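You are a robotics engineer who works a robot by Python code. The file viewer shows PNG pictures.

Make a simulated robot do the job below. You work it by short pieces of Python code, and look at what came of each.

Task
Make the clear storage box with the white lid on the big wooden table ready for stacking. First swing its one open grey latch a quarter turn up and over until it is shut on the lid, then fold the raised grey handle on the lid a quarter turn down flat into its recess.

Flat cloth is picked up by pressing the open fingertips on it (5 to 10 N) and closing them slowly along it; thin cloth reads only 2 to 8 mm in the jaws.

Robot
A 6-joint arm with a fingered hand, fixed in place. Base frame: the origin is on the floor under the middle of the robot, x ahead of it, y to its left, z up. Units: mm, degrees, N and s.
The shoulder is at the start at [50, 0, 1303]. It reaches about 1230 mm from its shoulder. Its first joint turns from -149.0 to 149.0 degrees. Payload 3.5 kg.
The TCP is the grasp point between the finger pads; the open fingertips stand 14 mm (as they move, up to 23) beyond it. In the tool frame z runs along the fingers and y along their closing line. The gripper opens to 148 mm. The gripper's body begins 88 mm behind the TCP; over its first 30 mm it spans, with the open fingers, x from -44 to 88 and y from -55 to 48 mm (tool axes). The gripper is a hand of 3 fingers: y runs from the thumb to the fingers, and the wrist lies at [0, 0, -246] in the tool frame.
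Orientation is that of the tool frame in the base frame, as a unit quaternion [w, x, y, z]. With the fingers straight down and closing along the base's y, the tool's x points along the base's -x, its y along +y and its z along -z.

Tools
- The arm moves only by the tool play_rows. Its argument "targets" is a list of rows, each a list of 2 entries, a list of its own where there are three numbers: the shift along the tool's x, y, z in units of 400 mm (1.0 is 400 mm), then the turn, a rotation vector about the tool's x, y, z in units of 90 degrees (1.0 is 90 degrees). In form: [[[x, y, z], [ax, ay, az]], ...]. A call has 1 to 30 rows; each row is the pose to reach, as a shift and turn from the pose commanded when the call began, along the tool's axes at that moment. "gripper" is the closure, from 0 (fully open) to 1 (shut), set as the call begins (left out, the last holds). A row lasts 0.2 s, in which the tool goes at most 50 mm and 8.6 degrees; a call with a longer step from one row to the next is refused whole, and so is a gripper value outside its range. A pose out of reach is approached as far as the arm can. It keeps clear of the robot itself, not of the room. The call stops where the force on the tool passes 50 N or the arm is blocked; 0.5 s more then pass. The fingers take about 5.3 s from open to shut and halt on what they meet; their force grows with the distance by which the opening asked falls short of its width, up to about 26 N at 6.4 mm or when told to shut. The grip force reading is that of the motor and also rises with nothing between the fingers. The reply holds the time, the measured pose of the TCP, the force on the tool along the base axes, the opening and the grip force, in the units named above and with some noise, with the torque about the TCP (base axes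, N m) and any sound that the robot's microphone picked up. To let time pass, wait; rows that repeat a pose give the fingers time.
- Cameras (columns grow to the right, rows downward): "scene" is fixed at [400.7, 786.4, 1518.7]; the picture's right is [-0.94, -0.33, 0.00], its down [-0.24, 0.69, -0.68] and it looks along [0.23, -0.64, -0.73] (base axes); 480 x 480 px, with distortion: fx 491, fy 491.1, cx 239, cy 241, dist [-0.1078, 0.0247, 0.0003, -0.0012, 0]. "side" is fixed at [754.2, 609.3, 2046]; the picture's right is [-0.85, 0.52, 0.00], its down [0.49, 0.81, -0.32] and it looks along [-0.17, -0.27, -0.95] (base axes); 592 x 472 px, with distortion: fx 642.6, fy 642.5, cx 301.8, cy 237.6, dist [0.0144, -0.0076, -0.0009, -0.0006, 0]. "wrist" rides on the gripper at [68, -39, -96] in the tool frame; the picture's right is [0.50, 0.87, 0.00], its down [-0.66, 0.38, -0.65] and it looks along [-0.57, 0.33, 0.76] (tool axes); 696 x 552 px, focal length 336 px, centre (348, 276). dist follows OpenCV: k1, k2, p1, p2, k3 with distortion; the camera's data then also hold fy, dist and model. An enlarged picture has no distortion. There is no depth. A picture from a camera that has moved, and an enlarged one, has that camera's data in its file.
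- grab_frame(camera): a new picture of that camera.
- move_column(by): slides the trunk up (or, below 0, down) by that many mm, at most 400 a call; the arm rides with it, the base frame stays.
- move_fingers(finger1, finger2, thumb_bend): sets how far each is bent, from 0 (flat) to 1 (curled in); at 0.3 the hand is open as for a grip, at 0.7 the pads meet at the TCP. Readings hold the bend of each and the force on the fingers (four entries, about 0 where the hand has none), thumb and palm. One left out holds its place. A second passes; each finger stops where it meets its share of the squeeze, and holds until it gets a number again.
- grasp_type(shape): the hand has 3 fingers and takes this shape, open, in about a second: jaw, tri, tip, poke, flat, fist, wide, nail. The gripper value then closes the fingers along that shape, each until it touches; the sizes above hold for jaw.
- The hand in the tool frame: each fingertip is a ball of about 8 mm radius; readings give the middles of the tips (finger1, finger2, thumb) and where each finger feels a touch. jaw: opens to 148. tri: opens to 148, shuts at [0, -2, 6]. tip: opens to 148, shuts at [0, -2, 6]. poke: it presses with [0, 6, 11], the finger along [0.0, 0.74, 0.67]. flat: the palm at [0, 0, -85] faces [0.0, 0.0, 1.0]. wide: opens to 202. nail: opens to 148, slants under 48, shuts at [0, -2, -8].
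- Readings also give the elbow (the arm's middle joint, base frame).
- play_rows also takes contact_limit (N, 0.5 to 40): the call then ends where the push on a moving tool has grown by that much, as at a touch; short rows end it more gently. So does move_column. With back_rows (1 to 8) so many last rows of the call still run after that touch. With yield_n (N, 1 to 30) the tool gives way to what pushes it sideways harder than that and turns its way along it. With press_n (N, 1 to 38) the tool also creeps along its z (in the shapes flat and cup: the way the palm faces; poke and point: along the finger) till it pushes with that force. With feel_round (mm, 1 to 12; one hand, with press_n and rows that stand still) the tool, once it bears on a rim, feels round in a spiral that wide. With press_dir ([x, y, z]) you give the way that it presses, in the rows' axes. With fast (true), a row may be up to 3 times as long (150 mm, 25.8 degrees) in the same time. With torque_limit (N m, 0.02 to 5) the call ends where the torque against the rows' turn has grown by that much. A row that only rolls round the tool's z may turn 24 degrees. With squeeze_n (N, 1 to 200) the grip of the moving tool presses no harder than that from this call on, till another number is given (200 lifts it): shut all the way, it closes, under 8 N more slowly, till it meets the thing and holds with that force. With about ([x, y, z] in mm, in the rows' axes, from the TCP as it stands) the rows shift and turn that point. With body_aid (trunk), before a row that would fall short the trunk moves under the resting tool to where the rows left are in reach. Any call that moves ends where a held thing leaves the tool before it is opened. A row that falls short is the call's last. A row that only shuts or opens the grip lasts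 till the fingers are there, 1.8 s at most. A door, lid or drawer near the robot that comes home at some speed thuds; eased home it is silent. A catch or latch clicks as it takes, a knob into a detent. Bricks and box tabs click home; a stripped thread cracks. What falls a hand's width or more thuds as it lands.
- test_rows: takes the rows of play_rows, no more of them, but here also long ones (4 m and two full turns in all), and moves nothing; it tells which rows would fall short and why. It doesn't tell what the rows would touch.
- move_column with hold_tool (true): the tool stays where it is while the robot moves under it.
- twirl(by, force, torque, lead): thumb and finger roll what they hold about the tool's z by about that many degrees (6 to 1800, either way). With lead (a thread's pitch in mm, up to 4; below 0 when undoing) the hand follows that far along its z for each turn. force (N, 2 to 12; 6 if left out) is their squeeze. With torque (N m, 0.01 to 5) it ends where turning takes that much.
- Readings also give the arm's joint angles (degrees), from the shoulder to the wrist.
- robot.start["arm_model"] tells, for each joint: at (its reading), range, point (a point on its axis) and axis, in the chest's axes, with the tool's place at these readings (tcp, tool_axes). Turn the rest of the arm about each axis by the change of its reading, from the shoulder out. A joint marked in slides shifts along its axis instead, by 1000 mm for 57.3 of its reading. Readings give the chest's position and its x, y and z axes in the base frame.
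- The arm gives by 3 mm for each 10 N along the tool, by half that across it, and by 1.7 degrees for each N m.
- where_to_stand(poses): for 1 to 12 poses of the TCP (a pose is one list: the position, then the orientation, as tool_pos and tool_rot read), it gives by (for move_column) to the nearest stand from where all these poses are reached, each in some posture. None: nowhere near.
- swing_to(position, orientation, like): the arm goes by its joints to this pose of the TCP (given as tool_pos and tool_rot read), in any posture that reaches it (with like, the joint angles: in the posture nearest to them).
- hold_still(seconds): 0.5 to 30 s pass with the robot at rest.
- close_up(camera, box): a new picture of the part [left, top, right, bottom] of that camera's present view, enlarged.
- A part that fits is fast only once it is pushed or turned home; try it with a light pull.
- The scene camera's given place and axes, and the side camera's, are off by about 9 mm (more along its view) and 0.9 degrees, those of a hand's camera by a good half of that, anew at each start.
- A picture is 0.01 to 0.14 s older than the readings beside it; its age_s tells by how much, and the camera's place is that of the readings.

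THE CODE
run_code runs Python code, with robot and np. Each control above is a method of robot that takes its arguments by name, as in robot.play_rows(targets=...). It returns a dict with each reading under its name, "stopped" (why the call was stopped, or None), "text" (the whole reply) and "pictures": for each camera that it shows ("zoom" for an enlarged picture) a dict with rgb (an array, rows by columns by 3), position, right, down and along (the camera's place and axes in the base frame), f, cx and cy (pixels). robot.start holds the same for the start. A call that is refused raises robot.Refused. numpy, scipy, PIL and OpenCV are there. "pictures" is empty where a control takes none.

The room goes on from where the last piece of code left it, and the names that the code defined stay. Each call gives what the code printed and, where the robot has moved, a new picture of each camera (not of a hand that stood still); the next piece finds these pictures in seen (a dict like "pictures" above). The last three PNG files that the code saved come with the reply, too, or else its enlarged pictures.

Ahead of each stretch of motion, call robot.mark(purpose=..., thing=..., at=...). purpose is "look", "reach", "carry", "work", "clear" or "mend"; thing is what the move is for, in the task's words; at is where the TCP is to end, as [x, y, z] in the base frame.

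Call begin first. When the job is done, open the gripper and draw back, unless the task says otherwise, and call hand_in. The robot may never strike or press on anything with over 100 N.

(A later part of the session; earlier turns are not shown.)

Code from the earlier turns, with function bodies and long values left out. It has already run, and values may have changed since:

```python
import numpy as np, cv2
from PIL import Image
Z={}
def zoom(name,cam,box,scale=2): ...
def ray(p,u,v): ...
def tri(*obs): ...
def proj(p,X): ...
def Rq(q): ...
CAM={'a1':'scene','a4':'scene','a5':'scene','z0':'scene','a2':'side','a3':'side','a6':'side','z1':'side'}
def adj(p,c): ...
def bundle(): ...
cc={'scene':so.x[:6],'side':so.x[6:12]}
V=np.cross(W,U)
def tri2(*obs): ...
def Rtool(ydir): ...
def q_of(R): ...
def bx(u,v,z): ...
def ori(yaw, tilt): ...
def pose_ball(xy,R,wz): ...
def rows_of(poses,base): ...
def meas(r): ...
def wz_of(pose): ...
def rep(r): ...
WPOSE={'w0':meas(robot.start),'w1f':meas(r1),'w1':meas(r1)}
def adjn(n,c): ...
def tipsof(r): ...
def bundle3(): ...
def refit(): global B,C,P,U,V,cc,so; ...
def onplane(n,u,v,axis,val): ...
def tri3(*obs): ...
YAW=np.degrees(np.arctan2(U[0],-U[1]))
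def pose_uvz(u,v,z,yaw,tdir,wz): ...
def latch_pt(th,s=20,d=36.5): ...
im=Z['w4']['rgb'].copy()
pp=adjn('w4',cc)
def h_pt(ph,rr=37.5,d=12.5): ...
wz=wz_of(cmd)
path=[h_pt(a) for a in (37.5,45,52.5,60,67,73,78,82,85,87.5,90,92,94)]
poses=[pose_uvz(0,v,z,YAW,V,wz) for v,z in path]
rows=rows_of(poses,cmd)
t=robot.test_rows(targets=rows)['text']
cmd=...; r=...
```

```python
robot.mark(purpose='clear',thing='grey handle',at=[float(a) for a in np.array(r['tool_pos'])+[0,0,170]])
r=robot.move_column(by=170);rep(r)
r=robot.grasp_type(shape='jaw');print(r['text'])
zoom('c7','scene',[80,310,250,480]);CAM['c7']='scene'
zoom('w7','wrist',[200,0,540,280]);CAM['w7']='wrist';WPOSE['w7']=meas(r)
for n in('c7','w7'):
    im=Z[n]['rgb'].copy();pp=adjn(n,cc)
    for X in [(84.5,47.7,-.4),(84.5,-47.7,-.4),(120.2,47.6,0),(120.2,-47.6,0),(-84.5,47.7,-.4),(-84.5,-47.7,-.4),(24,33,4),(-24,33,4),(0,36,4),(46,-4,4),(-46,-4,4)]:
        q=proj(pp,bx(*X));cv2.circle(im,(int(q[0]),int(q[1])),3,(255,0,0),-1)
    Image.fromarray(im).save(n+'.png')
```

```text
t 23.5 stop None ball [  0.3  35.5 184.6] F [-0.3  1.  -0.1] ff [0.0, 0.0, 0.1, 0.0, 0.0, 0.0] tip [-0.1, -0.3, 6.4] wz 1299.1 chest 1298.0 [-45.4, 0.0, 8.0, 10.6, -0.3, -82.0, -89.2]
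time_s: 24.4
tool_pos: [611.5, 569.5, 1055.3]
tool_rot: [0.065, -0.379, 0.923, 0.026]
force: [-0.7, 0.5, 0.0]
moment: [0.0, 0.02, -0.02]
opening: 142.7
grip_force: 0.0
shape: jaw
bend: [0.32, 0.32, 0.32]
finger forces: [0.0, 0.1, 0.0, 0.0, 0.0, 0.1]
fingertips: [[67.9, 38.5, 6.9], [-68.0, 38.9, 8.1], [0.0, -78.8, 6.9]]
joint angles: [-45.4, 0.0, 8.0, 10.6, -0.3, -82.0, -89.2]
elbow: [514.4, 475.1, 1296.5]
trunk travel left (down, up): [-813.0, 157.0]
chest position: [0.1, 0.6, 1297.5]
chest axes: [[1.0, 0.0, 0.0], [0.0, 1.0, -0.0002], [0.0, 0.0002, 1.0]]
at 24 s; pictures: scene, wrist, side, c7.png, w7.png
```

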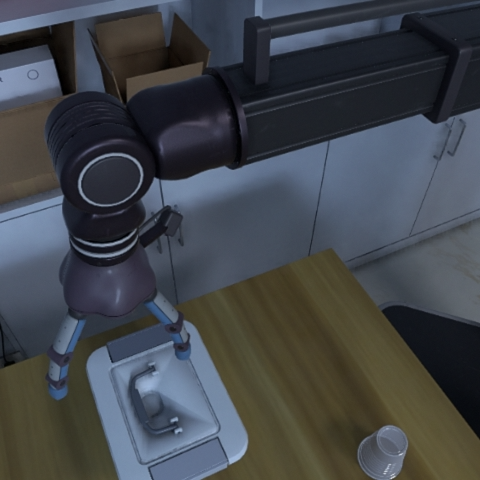

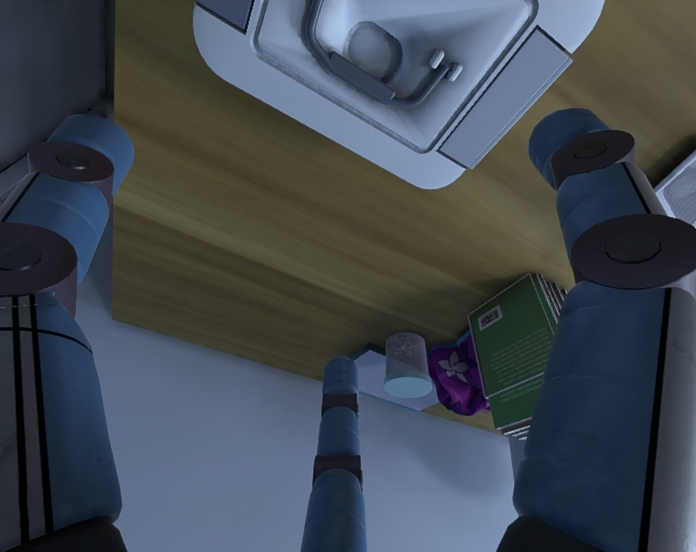

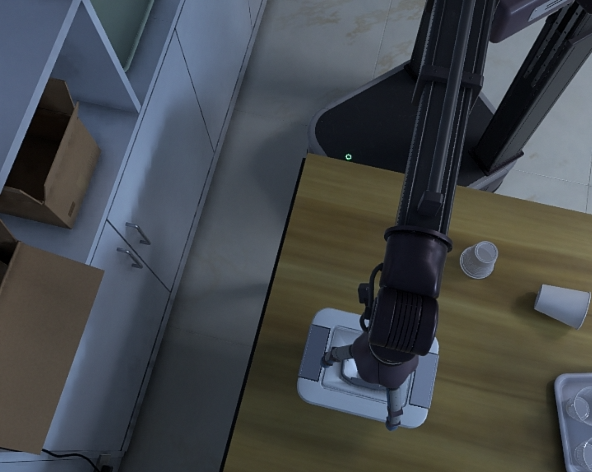

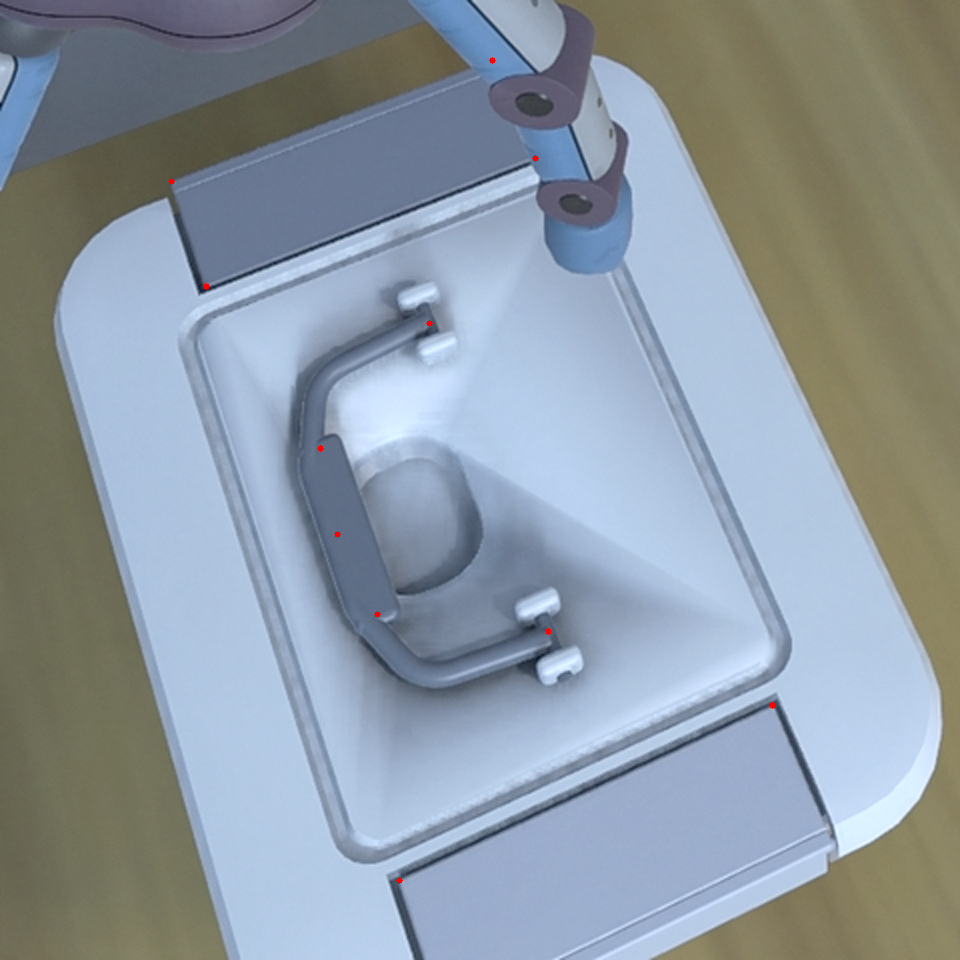

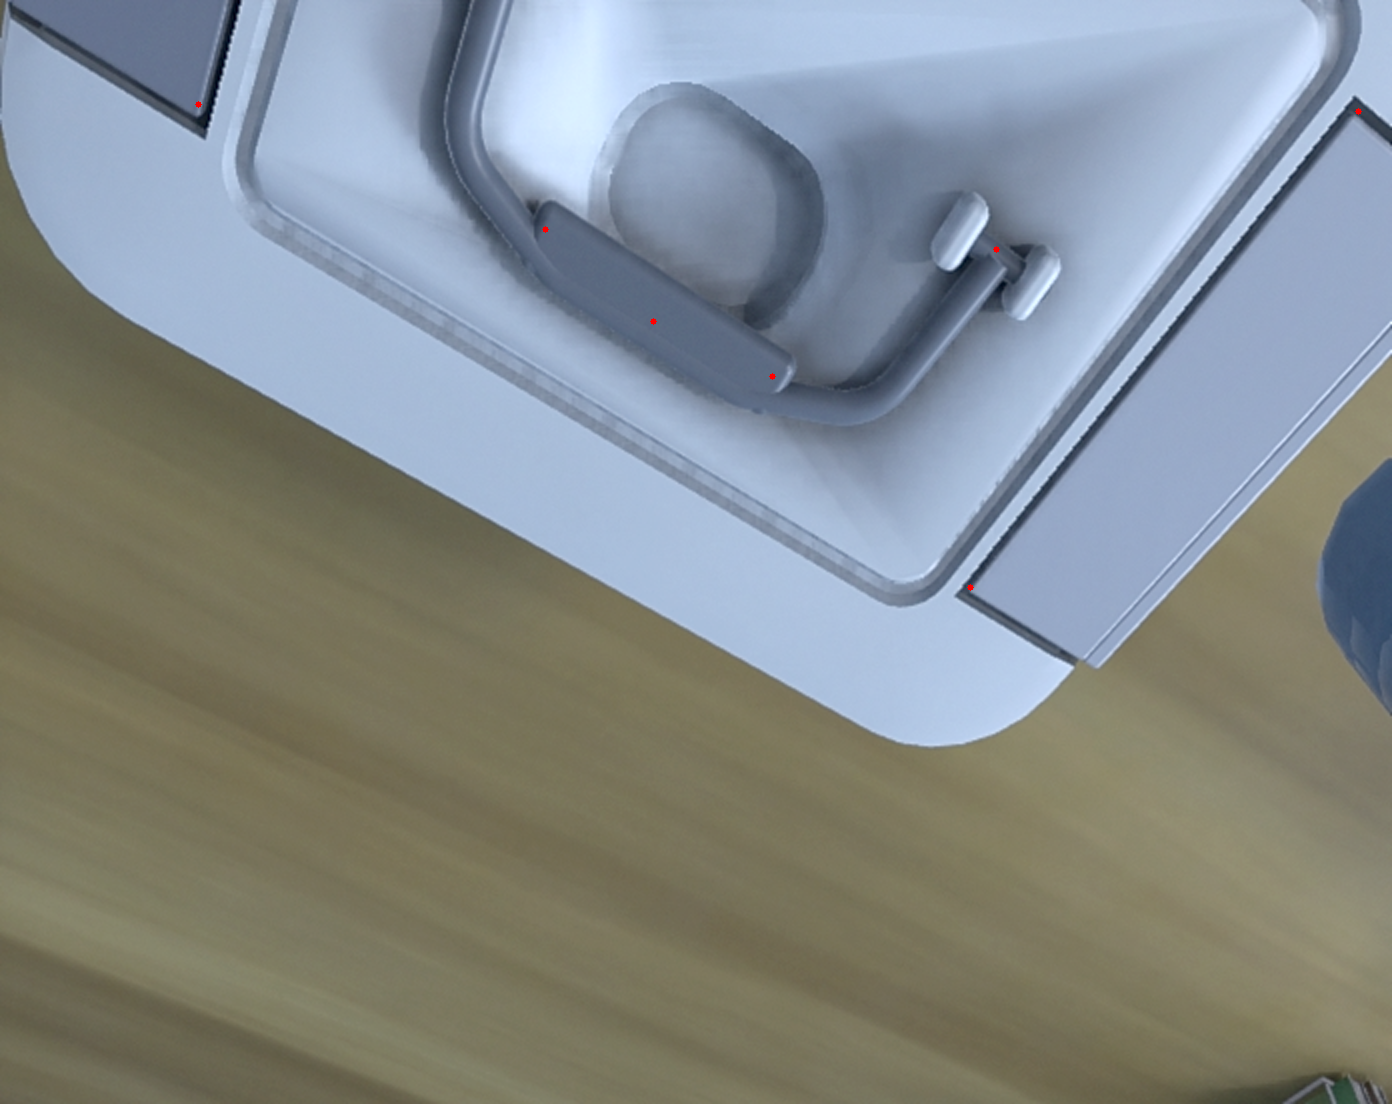

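```python
print('grip corner a',tri3(('c7',333,442),('w7',551,211)))
print('grip corner b',tri3(('c7',391,607),('w7',786,363)))
print('lug',tri3(('c7',560,662),('w7',1034,285)),tri3(('c7',538,603),('w7',962,233)))
print('latch tip',tri3(('c7',206,286),('w7',199,113)),'other',tri3(('c7',399,880),('w7',973,590)))
```

```text
grip corner a (array([24.4, 29.8,  4.2]), [0.1, 0.1])
grip corner b (array([-24.4,  29.3,   5.9]), [0.2, 0.2])
lug (array([-54.8,  -3.6,   5.8]), [0.2, 0.2]) (array([-38.8,  -3.6,   6. ]), [0.3, 0.3])
latch tip (array([83.5, 47.8,  2. ]), [0.2, 0.2]) other (array([-84.8,  47.7,   0.6]), [0.2, 0.2])
at 24 s; pictures: none, as the robot has not moved
```

Request:
hand_in()

```text
Handed in.
```

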